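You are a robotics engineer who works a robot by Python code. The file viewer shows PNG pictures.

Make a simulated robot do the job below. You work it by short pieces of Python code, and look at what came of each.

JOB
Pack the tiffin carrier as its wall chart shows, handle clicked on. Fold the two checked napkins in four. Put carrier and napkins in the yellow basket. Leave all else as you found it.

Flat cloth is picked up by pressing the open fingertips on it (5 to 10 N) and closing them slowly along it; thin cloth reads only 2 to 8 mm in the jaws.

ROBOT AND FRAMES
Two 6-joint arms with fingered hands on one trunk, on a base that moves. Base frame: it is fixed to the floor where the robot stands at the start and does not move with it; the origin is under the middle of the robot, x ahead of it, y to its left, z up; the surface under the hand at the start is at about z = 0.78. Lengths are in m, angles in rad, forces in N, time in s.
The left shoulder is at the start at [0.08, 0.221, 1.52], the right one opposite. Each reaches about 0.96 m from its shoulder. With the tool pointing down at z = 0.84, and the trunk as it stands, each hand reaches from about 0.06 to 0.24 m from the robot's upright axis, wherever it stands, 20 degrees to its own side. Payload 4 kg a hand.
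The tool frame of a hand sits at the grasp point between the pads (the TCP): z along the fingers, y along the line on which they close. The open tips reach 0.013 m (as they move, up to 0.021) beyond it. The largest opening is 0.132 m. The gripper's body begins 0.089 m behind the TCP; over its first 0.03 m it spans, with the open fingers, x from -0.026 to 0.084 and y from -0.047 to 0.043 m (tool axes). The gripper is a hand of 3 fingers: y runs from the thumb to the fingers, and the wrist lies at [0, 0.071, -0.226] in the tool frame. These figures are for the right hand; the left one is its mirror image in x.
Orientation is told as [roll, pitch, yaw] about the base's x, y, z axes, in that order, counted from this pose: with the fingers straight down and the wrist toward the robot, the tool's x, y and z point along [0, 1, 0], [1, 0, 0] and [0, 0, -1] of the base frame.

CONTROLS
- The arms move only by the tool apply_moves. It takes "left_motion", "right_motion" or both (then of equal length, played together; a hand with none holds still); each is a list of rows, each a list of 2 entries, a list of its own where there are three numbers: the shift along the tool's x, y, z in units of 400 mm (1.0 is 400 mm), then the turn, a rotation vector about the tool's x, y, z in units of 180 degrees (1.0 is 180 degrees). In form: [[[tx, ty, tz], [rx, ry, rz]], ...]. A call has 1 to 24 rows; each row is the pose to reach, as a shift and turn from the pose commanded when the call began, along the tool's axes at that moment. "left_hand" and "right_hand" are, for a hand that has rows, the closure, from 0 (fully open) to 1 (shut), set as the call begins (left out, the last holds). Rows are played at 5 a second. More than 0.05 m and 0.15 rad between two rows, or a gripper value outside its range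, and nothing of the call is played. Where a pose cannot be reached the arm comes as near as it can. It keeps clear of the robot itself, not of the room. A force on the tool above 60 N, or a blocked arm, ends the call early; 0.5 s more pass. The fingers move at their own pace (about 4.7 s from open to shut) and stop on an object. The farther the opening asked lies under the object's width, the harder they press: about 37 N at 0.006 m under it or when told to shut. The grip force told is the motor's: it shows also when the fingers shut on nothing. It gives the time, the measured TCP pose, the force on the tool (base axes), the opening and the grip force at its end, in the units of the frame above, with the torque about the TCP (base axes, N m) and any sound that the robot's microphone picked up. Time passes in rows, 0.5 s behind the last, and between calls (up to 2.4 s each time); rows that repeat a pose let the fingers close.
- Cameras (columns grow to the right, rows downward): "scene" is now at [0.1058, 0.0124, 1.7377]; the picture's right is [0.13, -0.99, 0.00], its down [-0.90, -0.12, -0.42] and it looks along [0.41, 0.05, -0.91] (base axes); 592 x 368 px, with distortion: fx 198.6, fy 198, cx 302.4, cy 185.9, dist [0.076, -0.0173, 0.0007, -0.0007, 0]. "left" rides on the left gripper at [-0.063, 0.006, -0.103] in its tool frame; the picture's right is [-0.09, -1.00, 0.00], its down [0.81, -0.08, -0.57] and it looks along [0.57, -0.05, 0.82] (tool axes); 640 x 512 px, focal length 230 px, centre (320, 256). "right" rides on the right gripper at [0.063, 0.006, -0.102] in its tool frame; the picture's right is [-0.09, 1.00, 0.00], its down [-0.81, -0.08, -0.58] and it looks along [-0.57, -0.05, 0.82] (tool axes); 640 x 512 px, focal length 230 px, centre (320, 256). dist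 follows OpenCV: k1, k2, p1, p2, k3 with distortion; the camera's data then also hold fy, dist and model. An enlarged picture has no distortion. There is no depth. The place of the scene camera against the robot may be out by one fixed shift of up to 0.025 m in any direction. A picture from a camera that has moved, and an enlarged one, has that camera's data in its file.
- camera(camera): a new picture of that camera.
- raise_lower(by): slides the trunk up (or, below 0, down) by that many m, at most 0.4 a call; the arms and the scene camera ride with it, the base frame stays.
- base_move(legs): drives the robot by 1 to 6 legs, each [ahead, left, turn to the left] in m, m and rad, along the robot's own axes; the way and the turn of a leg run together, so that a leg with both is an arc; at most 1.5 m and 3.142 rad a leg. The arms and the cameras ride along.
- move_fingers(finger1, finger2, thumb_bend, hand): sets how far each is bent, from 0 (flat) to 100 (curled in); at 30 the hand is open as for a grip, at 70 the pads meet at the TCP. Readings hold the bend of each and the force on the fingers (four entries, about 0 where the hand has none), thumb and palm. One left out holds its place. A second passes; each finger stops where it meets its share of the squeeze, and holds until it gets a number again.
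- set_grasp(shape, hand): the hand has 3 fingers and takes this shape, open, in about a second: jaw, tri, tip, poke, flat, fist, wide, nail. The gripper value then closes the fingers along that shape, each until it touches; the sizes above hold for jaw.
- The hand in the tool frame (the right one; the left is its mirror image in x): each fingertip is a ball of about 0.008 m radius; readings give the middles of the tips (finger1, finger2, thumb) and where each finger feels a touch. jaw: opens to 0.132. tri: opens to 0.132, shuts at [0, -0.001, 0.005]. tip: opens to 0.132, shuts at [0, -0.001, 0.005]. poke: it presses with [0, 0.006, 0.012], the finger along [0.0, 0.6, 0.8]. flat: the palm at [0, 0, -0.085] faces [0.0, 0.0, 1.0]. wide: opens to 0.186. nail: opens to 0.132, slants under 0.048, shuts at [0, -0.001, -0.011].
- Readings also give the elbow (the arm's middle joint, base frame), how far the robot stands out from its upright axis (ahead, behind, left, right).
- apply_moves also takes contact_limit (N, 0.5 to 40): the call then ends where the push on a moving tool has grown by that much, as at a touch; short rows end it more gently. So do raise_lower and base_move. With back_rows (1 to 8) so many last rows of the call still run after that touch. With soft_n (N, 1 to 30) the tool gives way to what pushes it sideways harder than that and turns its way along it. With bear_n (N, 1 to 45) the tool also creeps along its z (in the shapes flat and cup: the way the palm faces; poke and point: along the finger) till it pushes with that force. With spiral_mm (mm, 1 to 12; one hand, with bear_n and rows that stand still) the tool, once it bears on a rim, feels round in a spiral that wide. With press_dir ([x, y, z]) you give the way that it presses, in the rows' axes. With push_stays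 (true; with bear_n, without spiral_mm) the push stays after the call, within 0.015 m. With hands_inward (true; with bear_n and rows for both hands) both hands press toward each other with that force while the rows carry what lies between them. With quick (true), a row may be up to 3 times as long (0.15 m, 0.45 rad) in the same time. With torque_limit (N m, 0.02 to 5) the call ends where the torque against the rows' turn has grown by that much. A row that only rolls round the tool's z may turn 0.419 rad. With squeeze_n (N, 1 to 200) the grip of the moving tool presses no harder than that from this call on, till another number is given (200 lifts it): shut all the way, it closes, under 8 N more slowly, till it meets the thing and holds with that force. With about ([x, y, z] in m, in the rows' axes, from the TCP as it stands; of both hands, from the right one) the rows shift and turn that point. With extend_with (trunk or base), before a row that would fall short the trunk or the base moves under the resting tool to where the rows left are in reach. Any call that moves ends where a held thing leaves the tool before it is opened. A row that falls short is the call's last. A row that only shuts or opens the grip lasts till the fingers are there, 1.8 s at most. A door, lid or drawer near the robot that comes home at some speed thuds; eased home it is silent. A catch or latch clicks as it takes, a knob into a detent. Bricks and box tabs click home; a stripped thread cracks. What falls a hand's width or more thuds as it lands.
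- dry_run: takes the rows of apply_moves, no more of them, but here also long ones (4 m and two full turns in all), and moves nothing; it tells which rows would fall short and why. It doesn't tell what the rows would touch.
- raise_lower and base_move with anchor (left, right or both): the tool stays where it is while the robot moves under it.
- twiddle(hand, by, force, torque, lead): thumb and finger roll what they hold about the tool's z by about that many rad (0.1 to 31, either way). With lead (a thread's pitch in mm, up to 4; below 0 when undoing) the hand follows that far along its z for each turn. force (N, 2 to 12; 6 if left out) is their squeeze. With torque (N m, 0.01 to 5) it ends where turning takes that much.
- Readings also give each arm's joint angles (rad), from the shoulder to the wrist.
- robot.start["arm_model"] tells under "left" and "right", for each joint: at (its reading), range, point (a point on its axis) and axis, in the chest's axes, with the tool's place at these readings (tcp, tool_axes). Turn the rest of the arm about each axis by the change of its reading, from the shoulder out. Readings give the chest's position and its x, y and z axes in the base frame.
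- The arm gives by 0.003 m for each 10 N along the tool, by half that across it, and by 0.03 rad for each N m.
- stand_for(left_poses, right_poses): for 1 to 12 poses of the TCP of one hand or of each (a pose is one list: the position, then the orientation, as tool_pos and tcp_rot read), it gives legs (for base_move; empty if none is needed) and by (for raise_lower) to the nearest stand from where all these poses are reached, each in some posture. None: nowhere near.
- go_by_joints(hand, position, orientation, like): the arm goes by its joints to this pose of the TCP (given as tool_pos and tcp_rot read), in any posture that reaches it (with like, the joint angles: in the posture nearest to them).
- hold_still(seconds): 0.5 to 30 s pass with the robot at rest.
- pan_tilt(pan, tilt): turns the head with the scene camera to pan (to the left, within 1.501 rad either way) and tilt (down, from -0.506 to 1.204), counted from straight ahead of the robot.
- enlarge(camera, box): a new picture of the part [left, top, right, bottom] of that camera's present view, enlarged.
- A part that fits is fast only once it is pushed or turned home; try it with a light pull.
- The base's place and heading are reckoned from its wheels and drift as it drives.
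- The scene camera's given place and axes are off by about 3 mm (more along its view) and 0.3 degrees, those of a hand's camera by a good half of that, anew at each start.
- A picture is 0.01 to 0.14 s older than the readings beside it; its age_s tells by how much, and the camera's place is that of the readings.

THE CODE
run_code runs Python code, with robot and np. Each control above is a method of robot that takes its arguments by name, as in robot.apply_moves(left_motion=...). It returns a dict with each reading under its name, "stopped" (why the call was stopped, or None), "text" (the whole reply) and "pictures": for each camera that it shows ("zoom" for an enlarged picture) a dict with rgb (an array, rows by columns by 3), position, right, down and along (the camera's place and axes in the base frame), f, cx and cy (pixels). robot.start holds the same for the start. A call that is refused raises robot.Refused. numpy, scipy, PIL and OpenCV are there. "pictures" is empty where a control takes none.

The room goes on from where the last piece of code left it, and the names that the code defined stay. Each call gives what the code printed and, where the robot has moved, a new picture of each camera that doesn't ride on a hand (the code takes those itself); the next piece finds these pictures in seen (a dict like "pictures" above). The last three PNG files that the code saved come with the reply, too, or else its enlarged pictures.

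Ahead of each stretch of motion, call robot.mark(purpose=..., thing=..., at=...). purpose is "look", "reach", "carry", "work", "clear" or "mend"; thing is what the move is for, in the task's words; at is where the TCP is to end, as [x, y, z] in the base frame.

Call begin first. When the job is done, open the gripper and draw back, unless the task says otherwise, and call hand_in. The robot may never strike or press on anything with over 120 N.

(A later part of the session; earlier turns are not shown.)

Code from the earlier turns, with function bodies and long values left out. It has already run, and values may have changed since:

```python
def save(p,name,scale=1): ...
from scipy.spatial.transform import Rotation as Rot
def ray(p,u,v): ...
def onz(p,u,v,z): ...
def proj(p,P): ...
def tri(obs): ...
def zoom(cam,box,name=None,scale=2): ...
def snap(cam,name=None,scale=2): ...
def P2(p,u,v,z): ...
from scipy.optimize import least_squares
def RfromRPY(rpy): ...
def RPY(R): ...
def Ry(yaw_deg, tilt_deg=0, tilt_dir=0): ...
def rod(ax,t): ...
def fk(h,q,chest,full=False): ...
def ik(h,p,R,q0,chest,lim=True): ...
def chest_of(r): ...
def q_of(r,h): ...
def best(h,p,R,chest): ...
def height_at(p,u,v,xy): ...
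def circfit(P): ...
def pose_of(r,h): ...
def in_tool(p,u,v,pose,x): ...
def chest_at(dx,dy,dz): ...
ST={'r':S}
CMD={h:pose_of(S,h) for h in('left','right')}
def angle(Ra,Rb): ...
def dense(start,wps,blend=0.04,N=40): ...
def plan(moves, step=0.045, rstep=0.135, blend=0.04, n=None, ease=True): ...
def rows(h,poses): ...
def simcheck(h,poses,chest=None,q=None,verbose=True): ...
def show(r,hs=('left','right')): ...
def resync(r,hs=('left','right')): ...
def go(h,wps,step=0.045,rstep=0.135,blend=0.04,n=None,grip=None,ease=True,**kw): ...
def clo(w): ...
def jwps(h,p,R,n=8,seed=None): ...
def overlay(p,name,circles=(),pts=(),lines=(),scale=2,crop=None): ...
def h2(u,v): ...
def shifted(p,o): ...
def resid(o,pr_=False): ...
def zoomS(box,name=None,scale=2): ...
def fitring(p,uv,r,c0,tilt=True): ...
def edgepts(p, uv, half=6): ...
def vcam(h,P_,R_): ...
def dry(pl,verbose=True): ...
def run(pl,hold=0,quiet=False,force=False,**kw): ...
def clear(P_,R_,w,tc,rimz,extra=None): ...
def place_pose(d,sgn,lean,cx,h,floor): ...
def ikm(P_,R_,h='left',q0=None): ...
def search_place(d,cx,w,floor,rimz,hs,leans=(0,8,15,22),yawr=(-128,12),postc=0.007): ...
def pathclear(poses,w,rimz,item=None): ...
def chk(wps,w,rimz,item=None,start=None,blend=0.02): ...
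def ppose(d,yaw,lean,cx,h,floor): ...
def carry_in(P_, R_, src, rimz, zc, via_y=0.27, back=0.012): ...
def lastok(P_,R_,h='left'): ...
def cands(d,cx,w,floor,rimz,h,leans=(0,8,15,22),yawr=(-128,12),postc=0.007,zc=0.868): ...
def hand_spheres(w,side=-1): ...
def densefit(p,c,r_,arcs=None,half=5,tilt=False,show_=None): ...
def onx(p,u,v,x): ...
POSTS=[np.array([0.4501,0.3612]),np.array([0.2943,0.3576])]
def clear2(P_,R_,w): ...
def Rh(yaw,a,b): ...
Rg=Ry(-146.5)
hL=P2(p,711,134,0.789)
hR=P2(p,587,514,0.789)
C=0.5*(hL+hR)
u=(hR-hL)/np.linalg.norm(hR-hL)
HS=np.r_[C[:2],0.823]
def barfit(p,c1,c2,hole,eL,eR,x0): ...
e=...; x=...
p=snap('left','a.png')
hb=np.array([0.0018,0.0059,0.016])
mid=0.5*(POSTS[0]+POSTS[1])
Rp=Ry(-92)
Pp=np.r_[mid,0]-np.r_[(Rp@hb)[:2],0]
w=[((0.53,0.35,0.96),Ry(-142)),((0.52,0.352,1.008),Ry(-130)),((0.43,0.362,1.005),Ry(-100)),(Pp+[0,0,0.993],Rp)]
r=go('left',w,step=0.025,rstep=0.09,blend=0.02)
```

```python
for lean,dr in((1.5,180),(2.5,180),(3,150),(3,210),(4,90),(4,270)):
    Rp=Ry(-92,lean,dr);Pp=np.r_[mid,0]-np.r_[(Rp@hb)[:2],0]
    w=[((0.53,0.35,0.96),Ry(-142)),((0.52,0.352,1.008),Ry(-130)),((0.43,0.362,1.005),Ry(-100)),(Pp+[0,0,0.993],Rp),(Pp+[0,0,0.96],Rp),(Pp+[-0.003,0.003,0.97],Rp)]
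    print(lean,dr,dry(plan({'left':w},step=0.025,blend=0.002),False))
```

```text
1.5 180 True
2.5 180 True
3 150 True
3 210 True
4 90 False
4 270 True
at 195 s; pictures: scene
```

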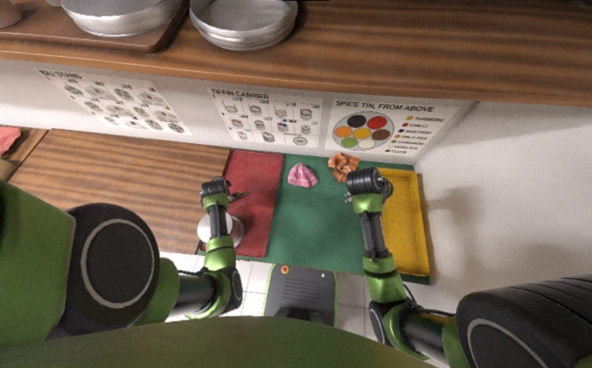

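```python
Rp=Ry(-92,1.6,200);Pp=np.r_[mid,0]-np.r_[(Rp@hb)[:2],0];print(Pp)
w=[((0.53,0.35,0.96),Ry(-142)),((0.52,0.352,1.008),Ry(-130)),((0.43,0.362,1.005),Ry(-100,1,200)),(Pp+[0,0,0.993],Rp)]
r=go('left',w,step=0.025,rstep=0.09,blend=0.02);resync(r,['left'])
p=snap('left','a.png');z=zoom('left',[260,0,380,130],'b.png');zS=zoomS([176,190,256,256],'c.png')
```

```text
[0.371  0.3655 0.    ]
left pos [0.3713 0.3656 0.9947] rot [ -1.5  -0.7 -92.3] F [0.8, 1.0, 0.3] T [-0.14, 0.12, 0.03] open 0.0005 grip 29.9 ff [0.3, 0.1, 0.0, 0.1, 0.0, 0.1] err [0.0003 0.0001 0.0017] 0.006
t 198.3 stopped None ["left joints allow a turn about the tool's z of: [0.0, -0.873]"] chest z 1.5704
at 198 s; pictures: scene, a.png, b.png, c.png
```

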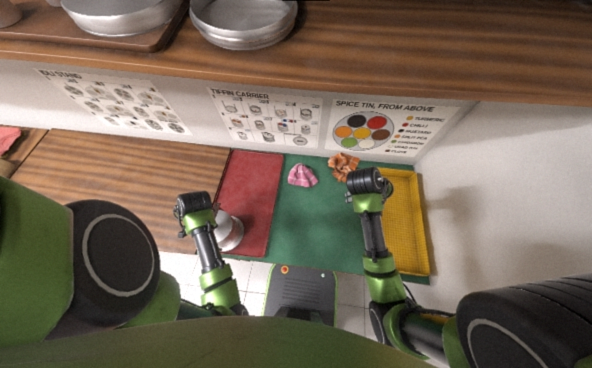

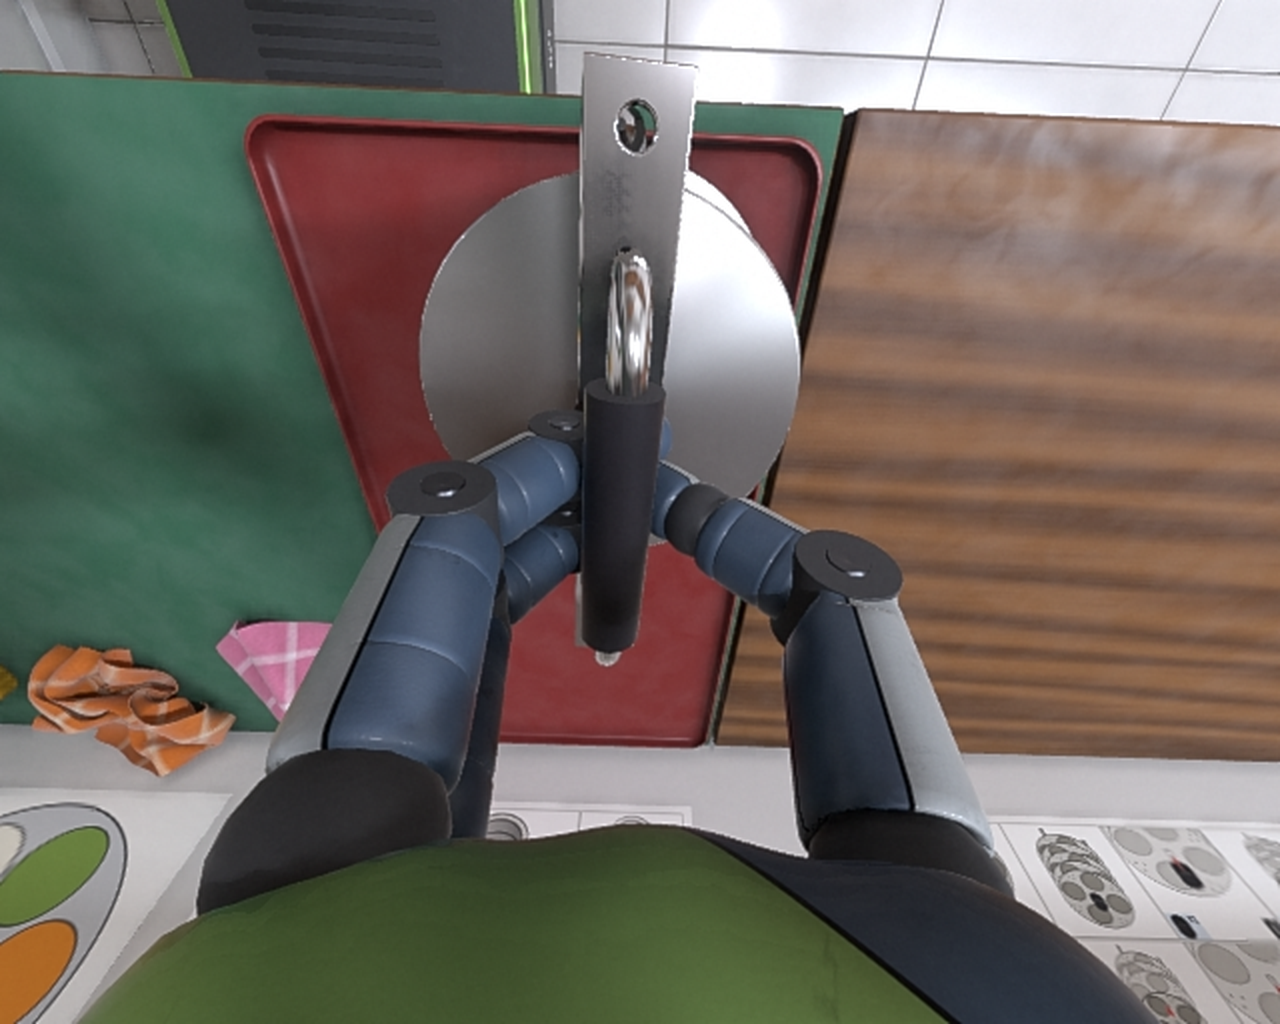

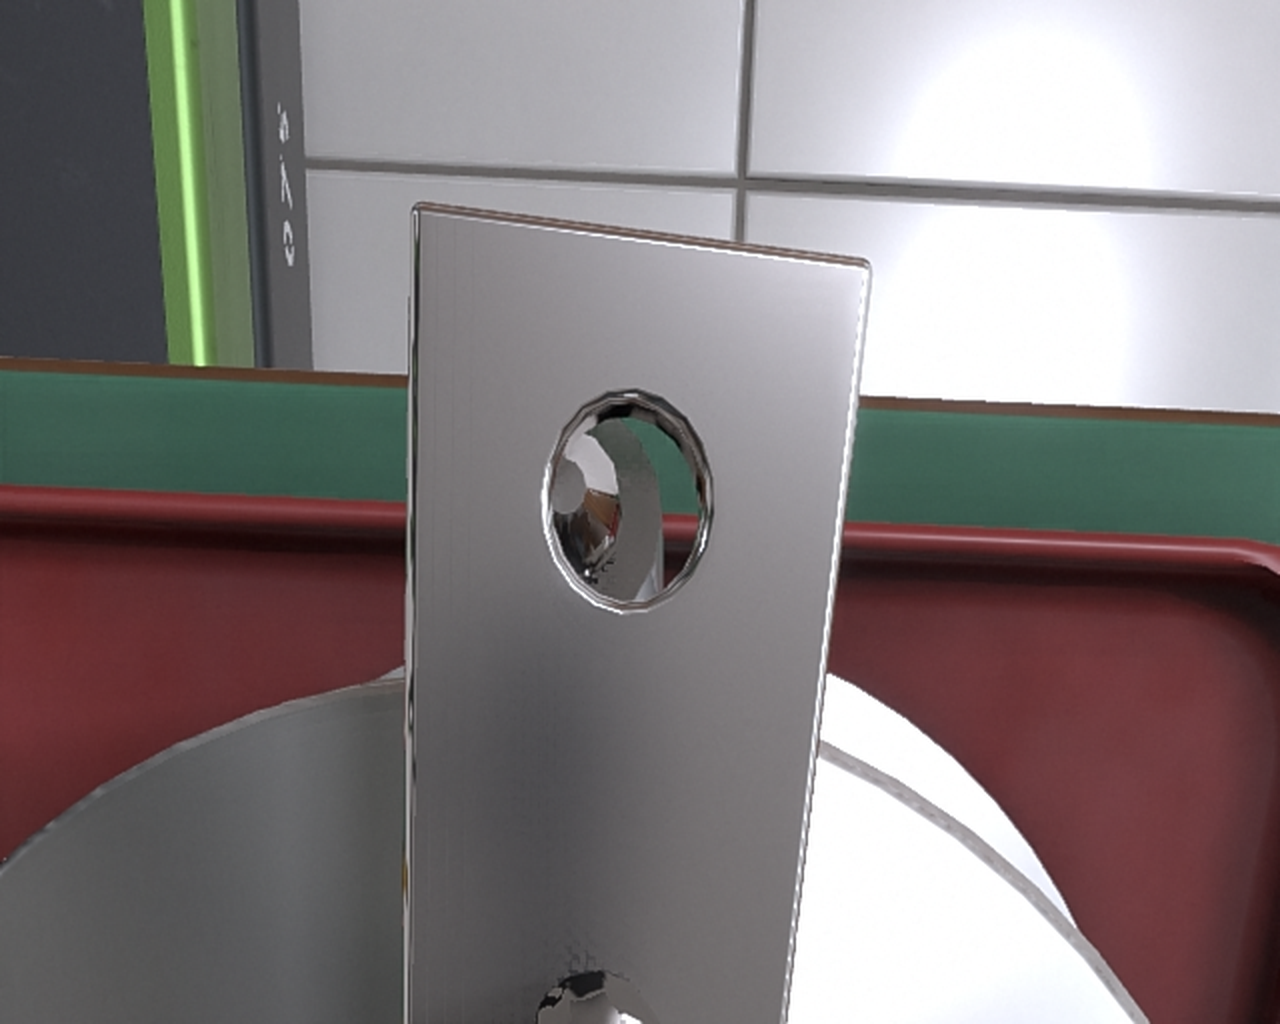

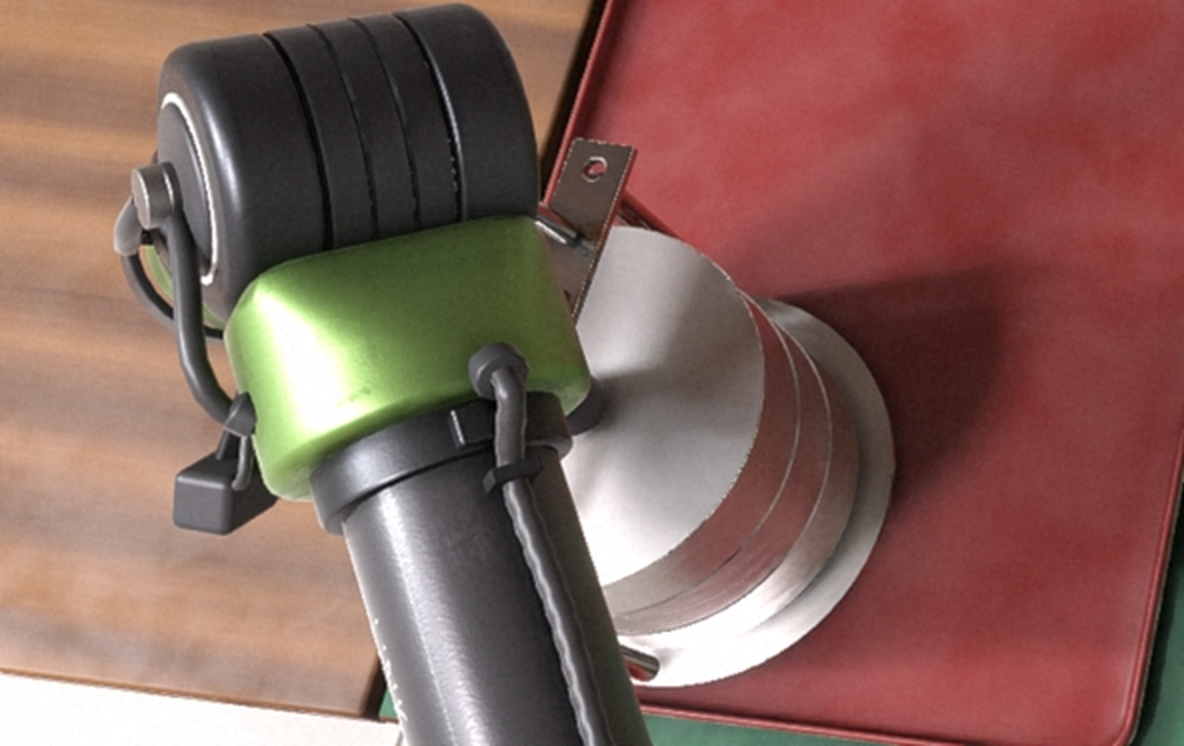

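```python
def barfit2(obs,lines,x0):
    def f(x):
        Rb=Rot.from_euler('ZYX',x[3:]).as_matrix();o=[]
        for pp,loc,uv in obs:
            X=x[:3]+Rb@loc;oo,d=ray(pp,*h2(*uv));v=X-oo;o+=list((v-d*(v@d))*1000*(1 if np.linalg.norm(v)<0.4 else 0.5))
        for pp,sy,uv in lines:
            oo,d=ray(pp,*h2(*uv));a=x[:3]+Rb@(0,sy,0);n=np.cross(d,Rb[:,0]);n/=np.linalg.norm(n);o.append((a-oo)@n*1000)
        return np.r_[o,x[5]*1]
    s=least_squares(f,x0);Rb=Rot.from_euler('ZYX',s.x[3:]).as_matrix()
    return s.x,s.x[:3]+Rb@(-0.078,0,0),s.x[:3]+Rb@(0.078,0,0),np.abs(s.fun).max()
obs=[(z,(-0.0885,-0.0115,0),(413,202)),(z,(-0.0885,0.0115,0),(872,259)),(z,(-0.078,0,0),(628,505)),(zS,(0.078,0,0),(594,168)),(zS,(0.0885,0.0115,0),(573,138)),(zS,(0.0885,-0.0115,0),(637,147)),(p,(0.0885,-0.0115,0),(574,645))]
lines=[(z,-0.0115,(402,1000)),(z,0.0115,(797,1000)),(p,-0.0115,(578,390)),(p,0.0115,(667,380))]
x,n_,f_,e=barfit2(obs,lines,[0.372,0.359,0.978,0,0,0]);print(x[:3],np.degrees(x[3:]),'near',n_,'far',f_,e)
print('peg',P2(z,565,487,0.9656),POSTS)
```

```text
[0.3749 0.3579 0.9745] [-2.1167  2.0188  4.2317] near [0.297  0.3608 0.9772] far [0.4528 0.355  0.9717] 0.8788844883307574
peg [0.2951 0.3569 0.9656] [array([0.4501, 0.3612]), array([0.2943, 0.3576])]
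at 198 s; pictures: none, as the robot has not moved
```

```python
Pm,Rm=CMD['left']
dR=Rot.from_euler('ZY',[3.6,-1.2],degrees=True).as_matrix()
Cn=np.array([0.3725,0.3592,0.9715]);Pn=Cn+dR@(Pm-x[:3]);Rn=dR@Rm
r=go('left',[(Pn,Rn)],n=3)
p=snap('left','a.png');z=zoom('left',[260,0,380,130],'b.png',1);zS=zoomS([190,190,230,230],'c.png')
```

```text
left pos [0.3677 0.3666 0.9915] rot [ -0.5  -0.5 -88.8] F [0.5, 0.5, 0.2] T [-0.06, 0.11, 0.02] open 0.0005 grip 30.4 ff [0.0, 0.0, 0.0, 0.0, 0.1, 0.0] err [-0.0003 -0.     -0.0001] 0.005
t 199.4 stopped stopped in row 3 (left hand): the held thing left the tool; the commanded pose is now the measured one ["left joints allow a turn about the tool's z of: [0.0, -0.873]", 'stopped in row 3 (left hand): the held thing left the tool; the commanded pose is now the measured one'] chest z 1.5704
at 199 s; pictures: scene, a.png, b.png, c.png
```

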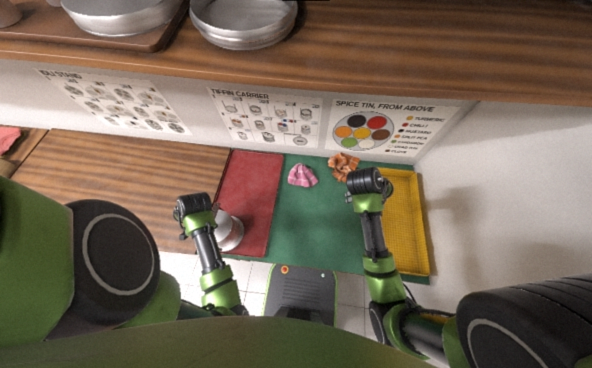

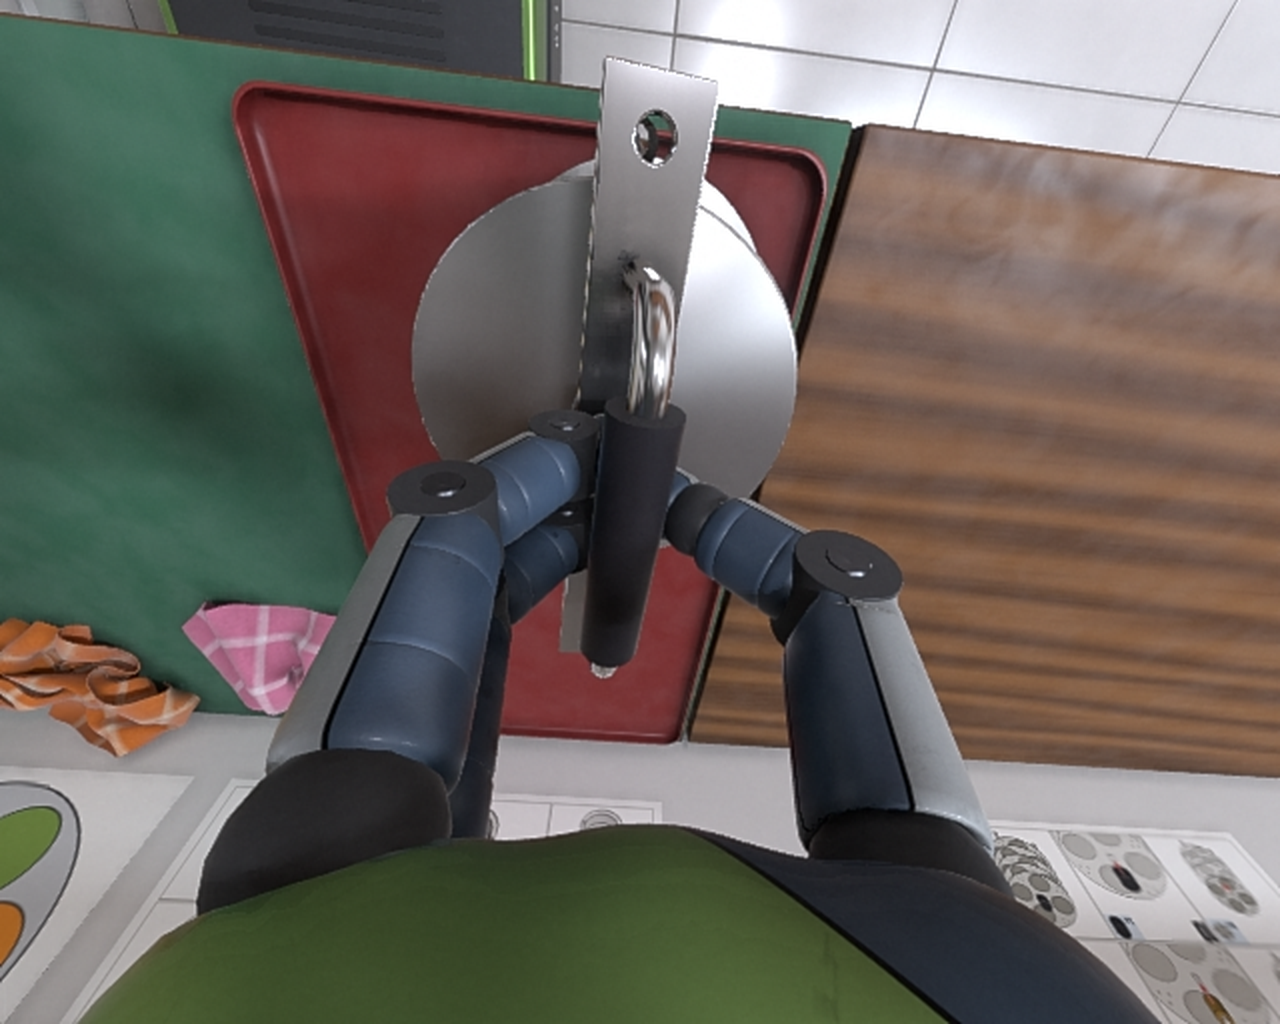

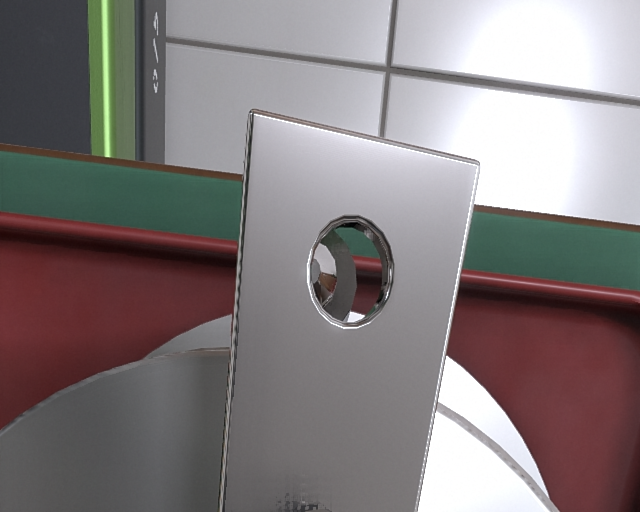

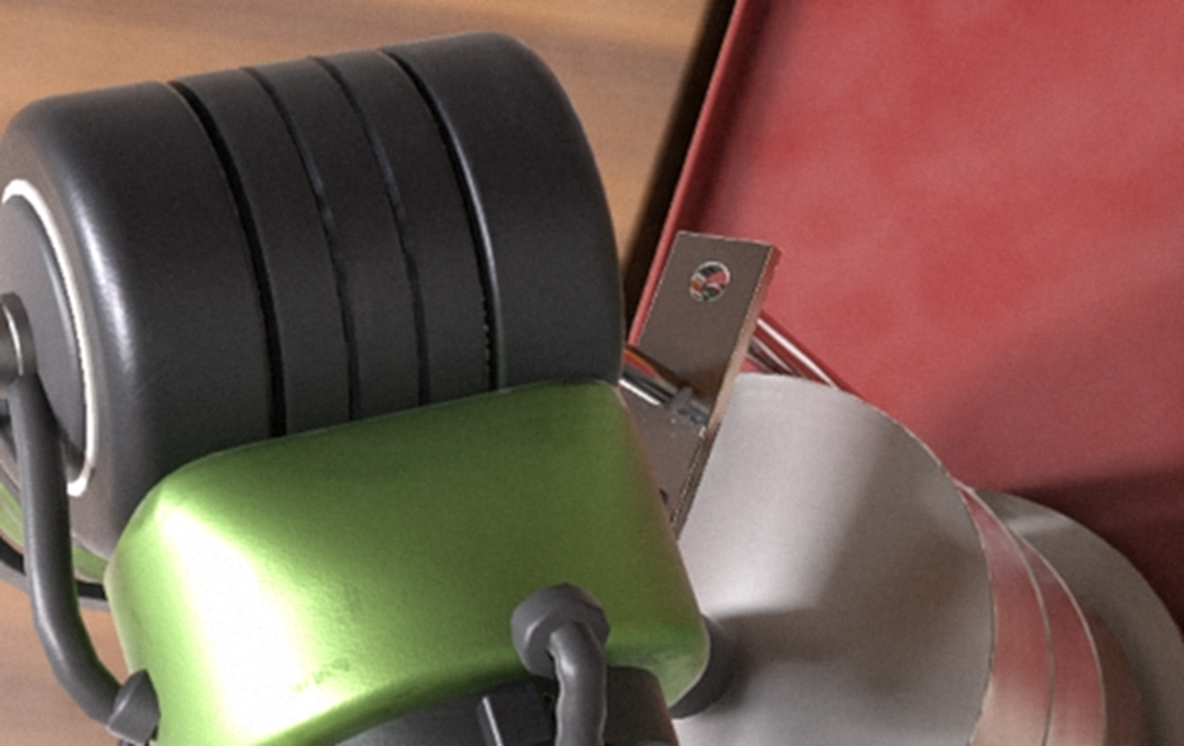

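```python
obs=[(z,(-0.0885,-0.0115,0),(500,220)),(z,(-0.0885,0.0115,0),(960,322)),(z,(-0.078,0,0),(702,545)),(zS,(0.078,0,0),(710,281)),(zS,(0.0885,0.0115,0),(679,232)),(zS,(0.0885,-0.0115,0),(773,245)),(p,(0.0885,-0.0115,0),(560,651))]
lines=[(z,-0.0115,(442,1000)),(z,0.0115,(845,1000)),(p,-0.0115,(579,390))]
x,n_,f_,e=barfit2(obs,lines,[0.372,0.359,0.978,0,0,0]);print(x[:3],np.degrees(x[3:]),'near',n_,'far',f_,e)
robot.mark(purpose='mend',thing='handle',at=[0.3705,0.3655,1.004])
r=go('left',[((0.3705,0.3655,1.004),Ry(-90.5,1,200))],n=4,hold=3)
p=snap('left','a.png');z=zoom('left',[260,0,380,130],'b.png');zS=zoomS([190,190,230,230],'c.png')
```

```text
[0.3736 0.3589 0.9724] [-1.8796  0.8689 -2.3295] near [0.2957 0.3614 0.9736] far [0.4516 0.3563 0.9713] 0.3589678355889393
left pos [0.3708 0.3654 1.0039] rot [ -1.1  -0.5 -90.3] F [0.2, 0.3, -0.2] T [-0.05, 0.04, 0.01] open 0.0005 grip 29.4 ff [0.3, 0.0, 0.1, 0.1, 0.0, 0.0] err [ 0.0003 -0.0001 -0.0001] 0.005
t 200.9 stopped None ["left joints allow a turn about the tool's z of: [0.0, -0.873]"] chest z 1.5704
at 201 s; pictures: scene, a.png, b.png, c.png
```

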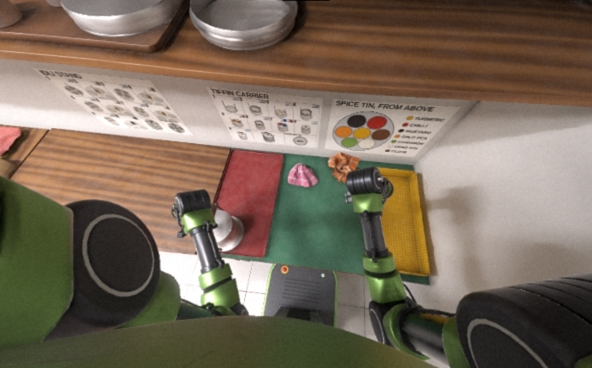

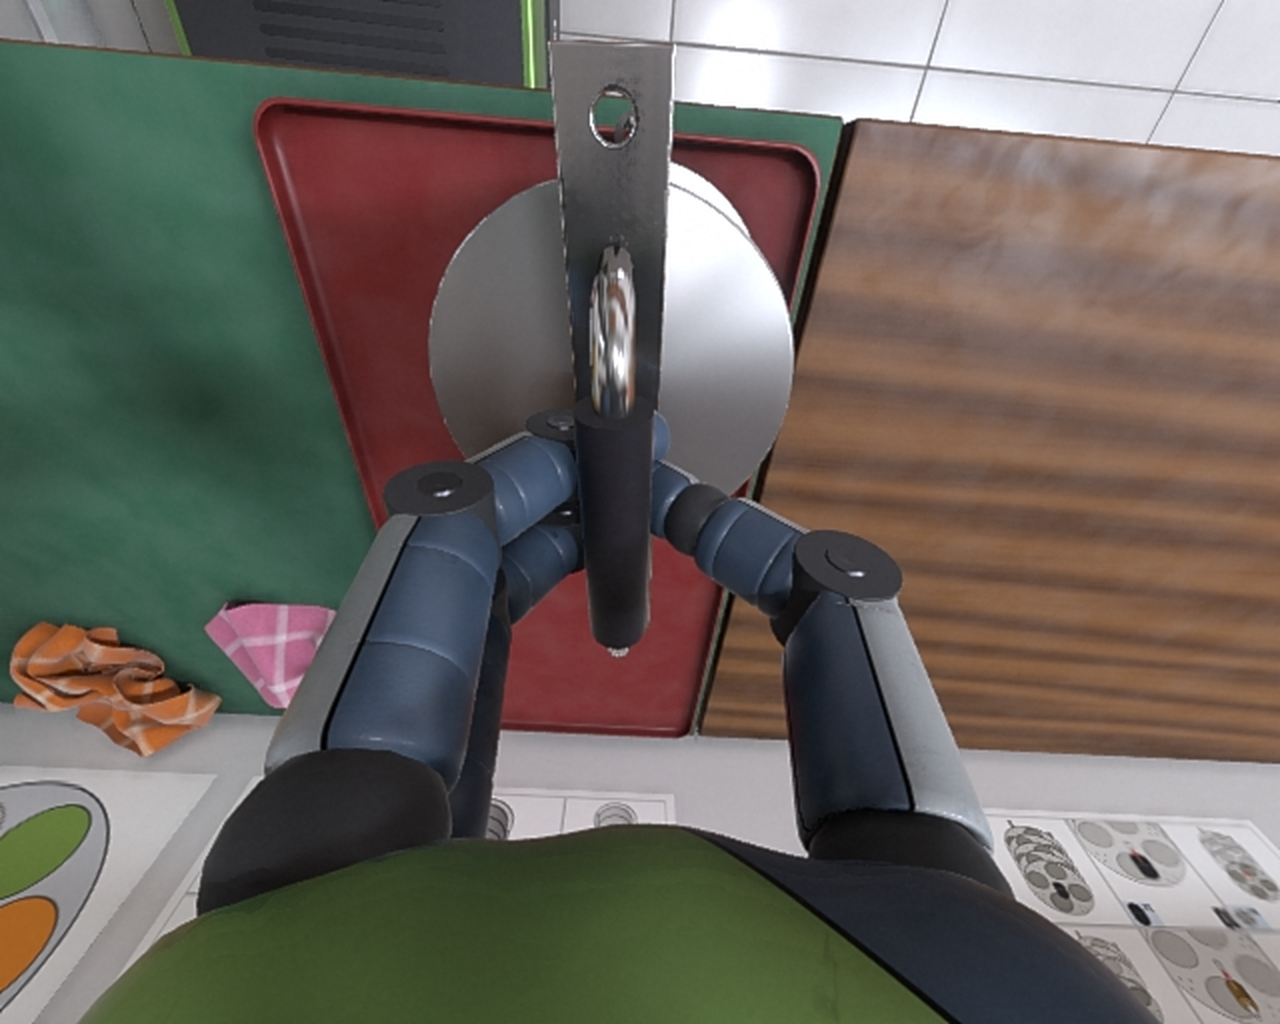

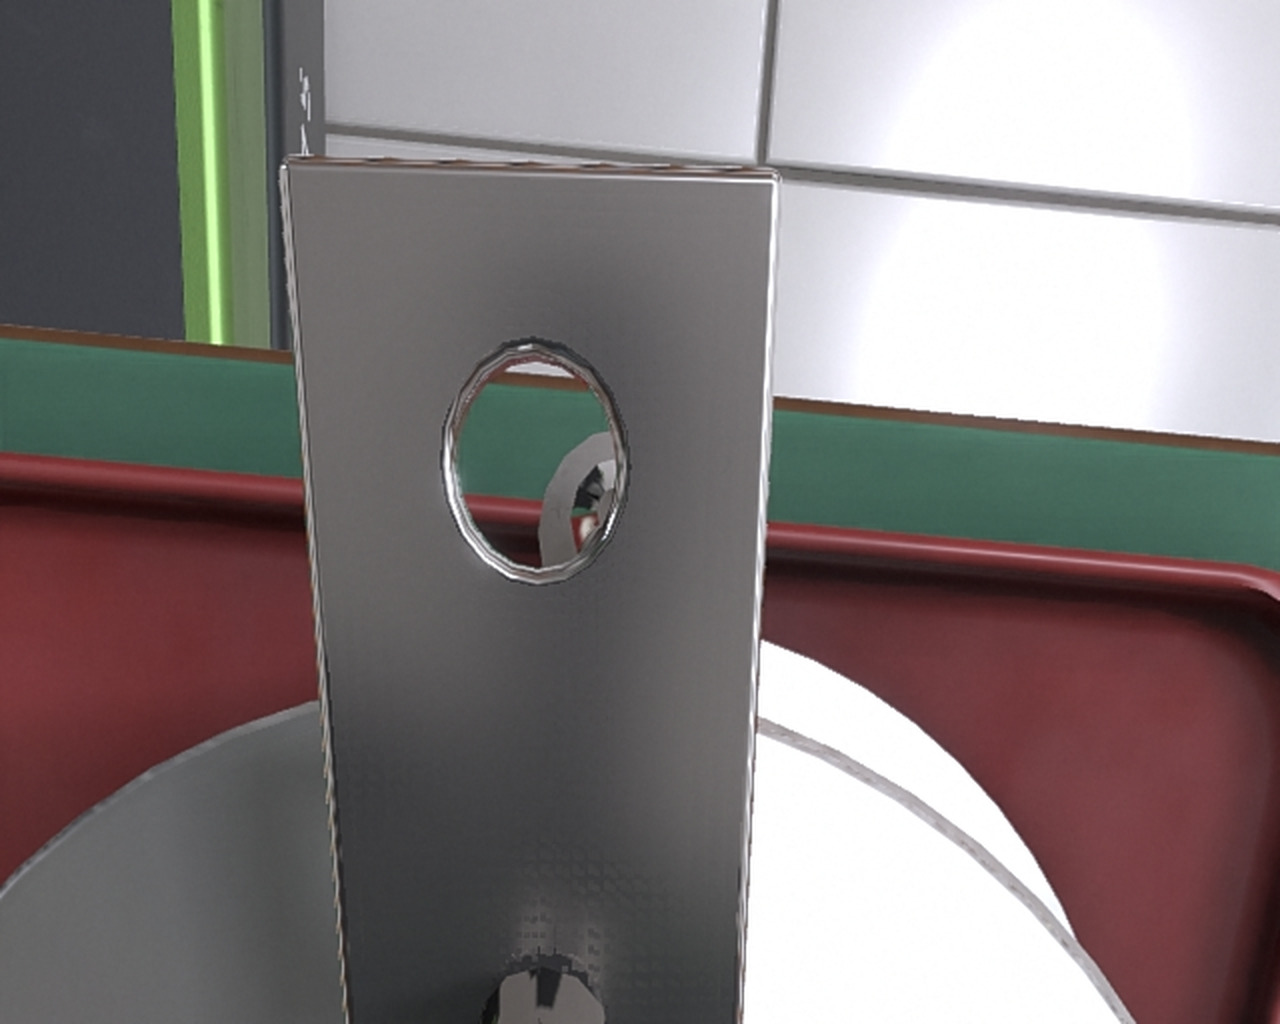

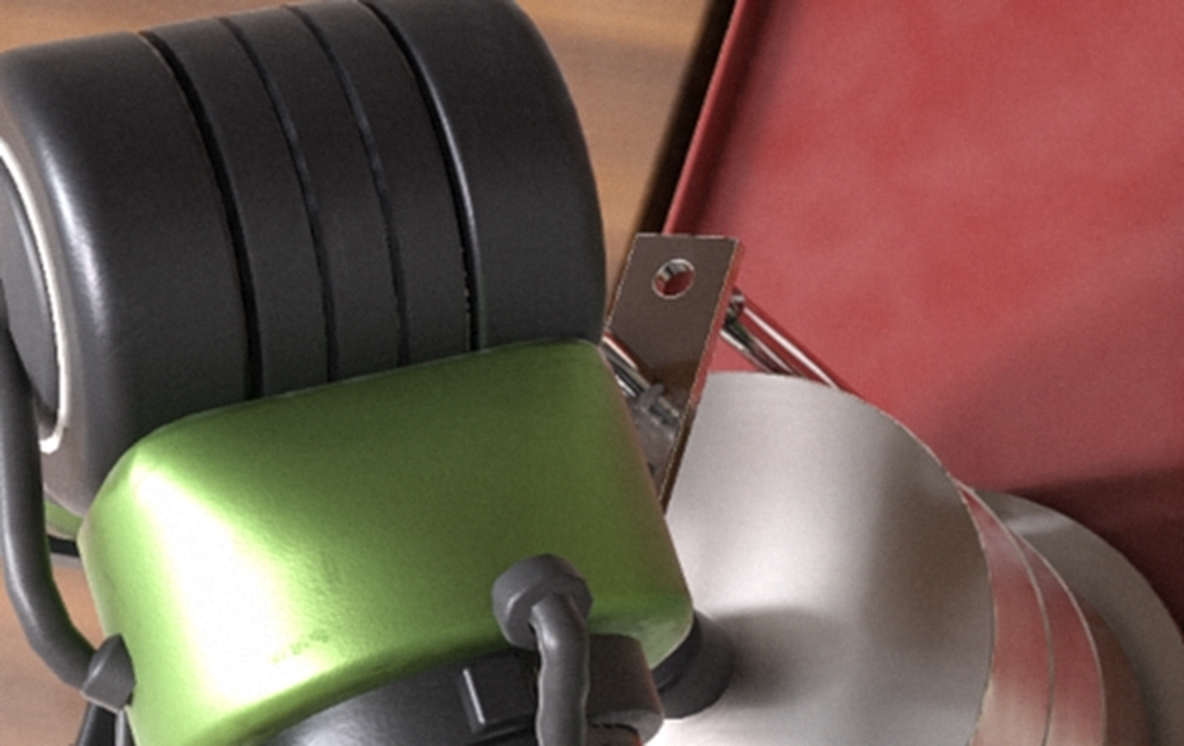

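```python
obs=[(z,(-0.0885,-0.0115,0),(282,158)),(z,(-0.0885,0.0115,0),(781,172)),(z,(-0.078,0,0),(536,465)),(zS,(0.078,0,0),(674,278)),(zS,(0.0885,0.0115,0),(637,234)),(zS,(0.0885,-0.0115,0),(738,238))]
lines=[(z,-0.0115,(342,1000)),(z,0.0115,(749,1000)),(p,-0.0115,(574,390)),(p,0.0115,(659,380)),(zS,-0.0115,(657,500))]
x,n_,f_,e=barfit2(obs,lines,[0.372,0.359,0.978,0,0,0]);print(x[:3],np.degrees(x[3:]),'near',n_,'far',f_,e)
print('postB shoulder edge',P2(z,540,520,0.953),P2(z,610,433,0.953))
```

```text
[0.3735 0.3585 0.982 ] [ 3.8199  6.4283 -0.105 ] near [0.2961 0.3533 0.9907] far [0.4508 0.3636 0.9733] 0.466789200139221
postB shoulder edge [0.2947 0.3514 0.953 ] [0.2899 0.3557 0.953 ]
at 201 s; pictures: none, as the robot has not moved
```

```python
Pm,Rm=pose_of(ST['r'],'left');CMD['left']=(Pm,Rm)
Rn=Ry(-92.7,2.2,235);Pn=np.array([0.3703,0.3664,1.006])
r=go('left',[(Pn,Rn)],n=4,hold=2)
p=snap('left');z=zoom('left',[260,0,380,130],'b.png');zS=zoomS([190,190,230,230],'c.png')
```

```text
left pos [0.3702 0.3662 1.006 ] rot [ -1.2  -1.6 -92.6] F [-0.3, 0.6, -1.1] T [-0.07, -0.01, 0.0] open 0.0005 grip 29.5 ff [0.4, 0.0, 0.1, 0.0, 0.0, 0.0] err [-0.0001 -0.0002  0.    ] 0.005
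t 202.2 stopped None ["left joints allow a turn about the tool's z of: [0.0, -0.873]"] chest z 1.5704
at 202 s; pictures: scene, b.png, c.png
```

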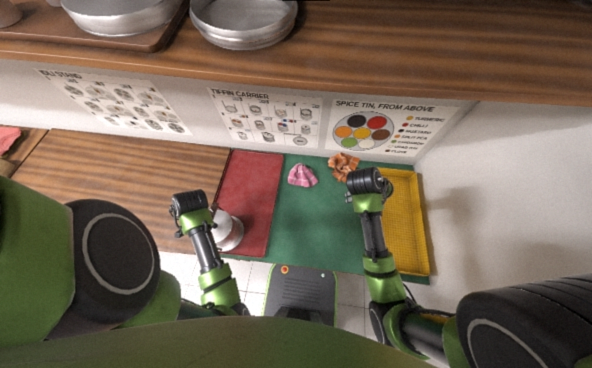

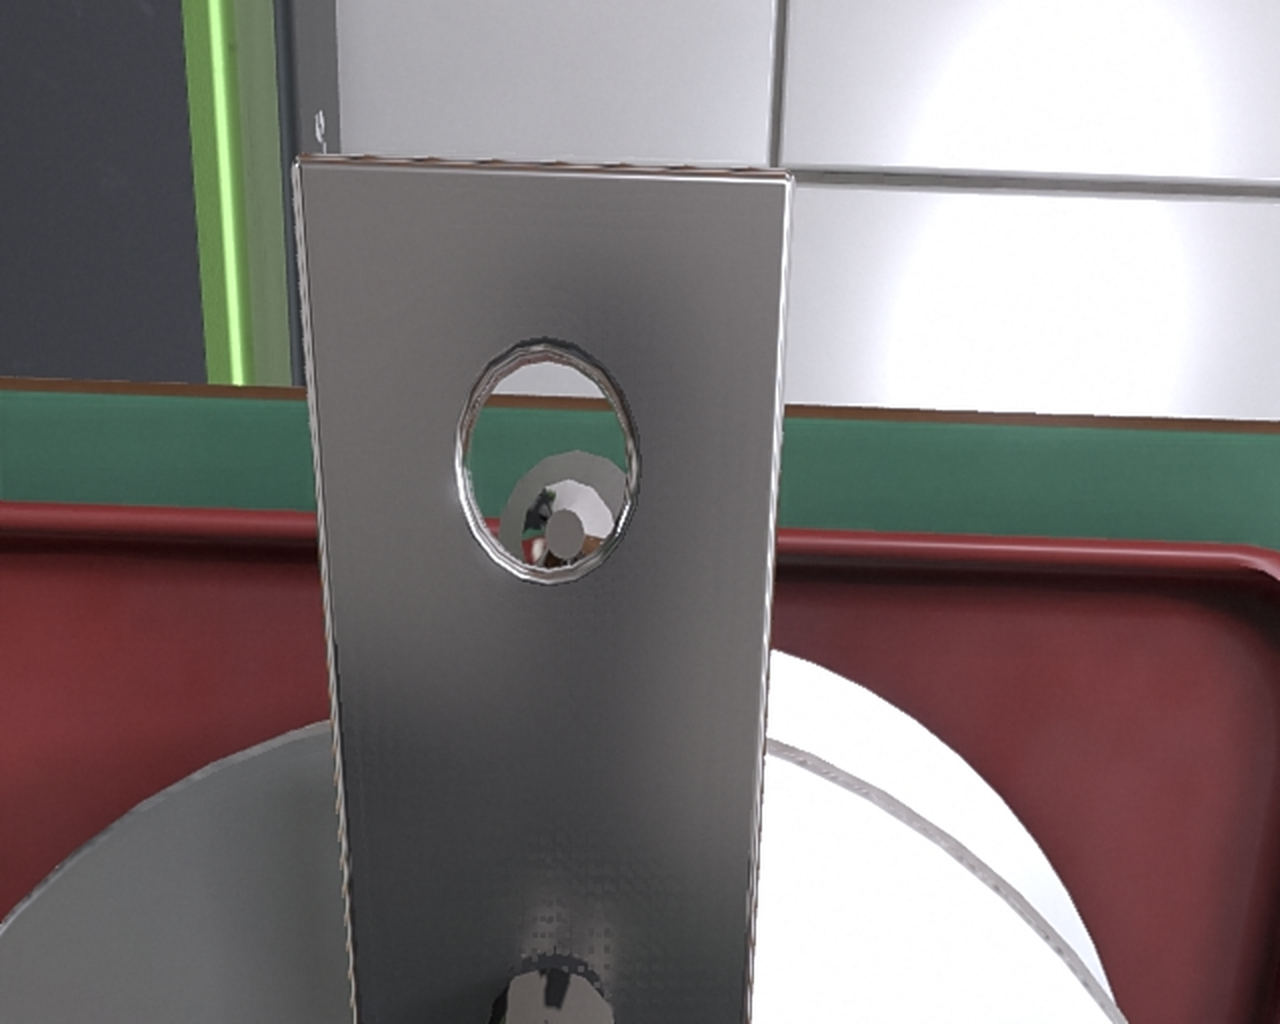

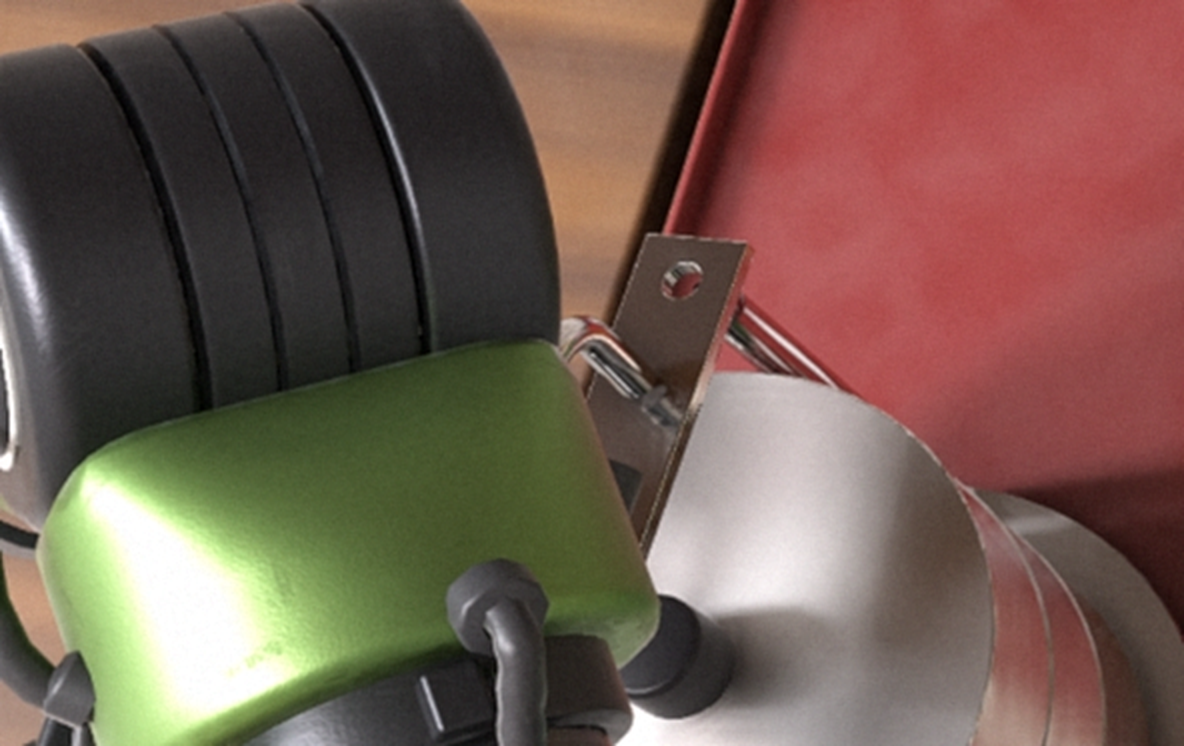

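```python
obs=[(z,(-0.0885,-0.0115,0),(296,157)),(z,(-0.0885,0.0115,0),(795,174)),(z,(-0.078,0,0),(548,465)),(zS,(0.078,0,0),(683,280)),(zS,(0.0885,0.0115,0),(647,234)),(zS,(0.0885,-0.0115,0),(748,242))]
lines=[(z,-0.0115,(351,1000)),(z,0.0115,(756,1000)),(zS,-0.0115,(643,540)),(zS,0.0115,(587,390))]
x,n_,f_,e=barfit2(obs,lines,[0.372,0.359,0.978,0,0,0]);print(x[:3],np.degrees(x[3:]),'near',n_,'far',f_,e)
pB=P2(z,565,533,0.9656);print('peg',pB,'far target',POSTS[0])
```

```text
[0.3727 0.3593 0.9836] [1.3304 6.625  3.2512] near [0.2952 0.3575 0.9926] far [0.4501 0.3611 0.9746] 0.3480681967385643
peg [0.2952 0.3568 0.9656] far target [0.4501 0.3612]
at 202 s; pictures: none, as the robot has not moved
```

```python
robot.mark(purpose='carry',thing='handle',at=[0.3703,0.3662,0.985])
r=go('left',[(Pn+[0,-0.0002,-0.0135],None)],step=0.003)
p=snap('left');z=zoom('left',[260,0,380,130],'b.png');zS=zoomS([190,190,230,230],'c.png')
```

```text
left pos [0.3699 0.3667 0.9925] rot [ -1.2  -1.5 -92.6] F [-0.2, 0.5, 0.1] T [-0.09, -0.03, -0.01] open 0.0005 grip 29.7 ff [0.4, 0.0, 0.0, 0.0, 0.1, 0.0] err [-0.0004  0.0005  0.    ] 0.007
t 203.8 stopped None ["left joints allow a turn about the tool's z of: [0.0, -1.047]"] chest z 1.5704
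at 204 s; pictures: scene, b.png, c.png
```

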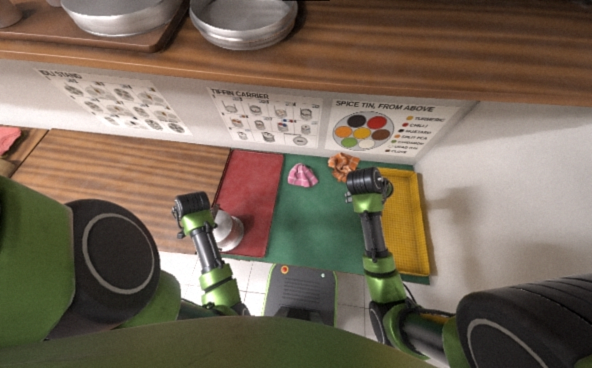

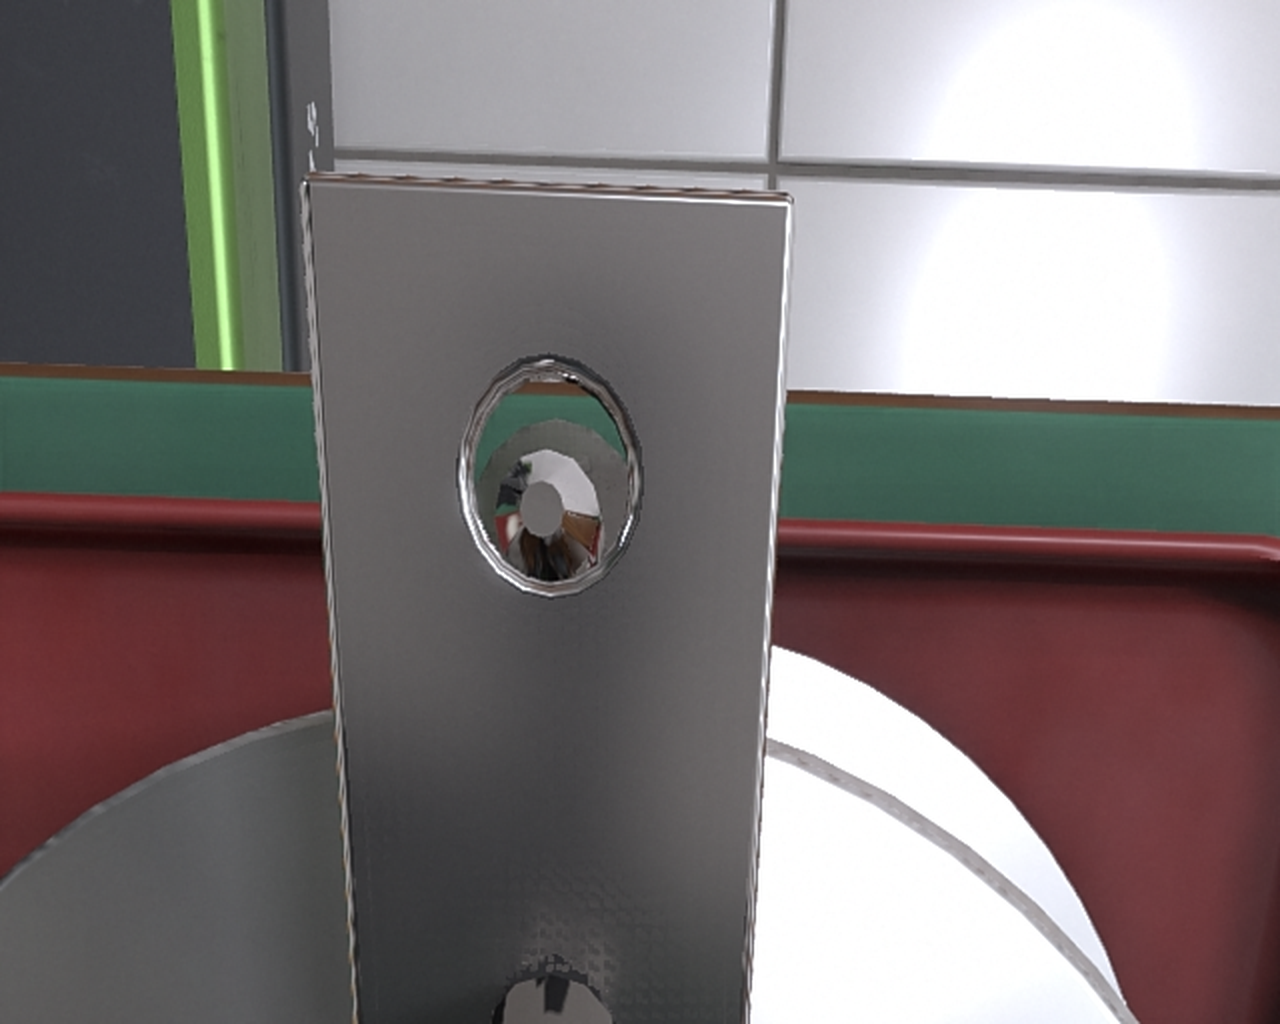

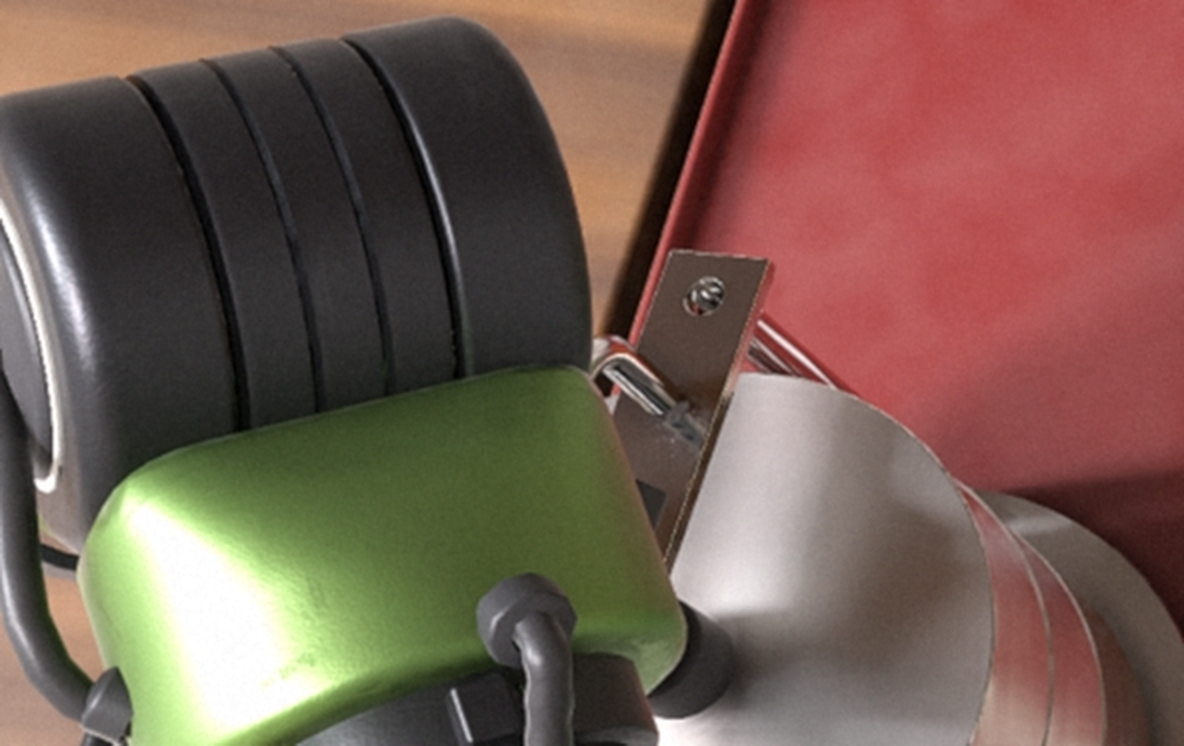

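```python
r=go('left',[(Pn+[0,-0.0005,-0.0235],None)],step=0.003)
print(r.get('left_touch'))
p=snap('left','a.png',1);z=zoom('left',[260,0,380,130],'b.png',1);zS=zoomS([190,190,230,230],'c.png',1)
```

```text
left pos [0.3703 0.3657 0.9824] rot [ -1.2  -1.5 -92.6] F [-1.2, -0.1, 0.6] T [-0.03, -0.16, -0.02] open 0.0005 grip 30.0 ff [0.3, 0.0, 0.0, 0.0, 0.0, 0.1] err [ 0.     -0.0002 -0.0001] 0.007
t 205.1 stopped None ["left joints allow a turn about the tool's z of: [0.0, -1.047]"] chest z 1.5704
[[-0.0123, 0.0139, -0.0166], None, None]
at 205 s; pictures: scene, a.png, b.png, c.png
```

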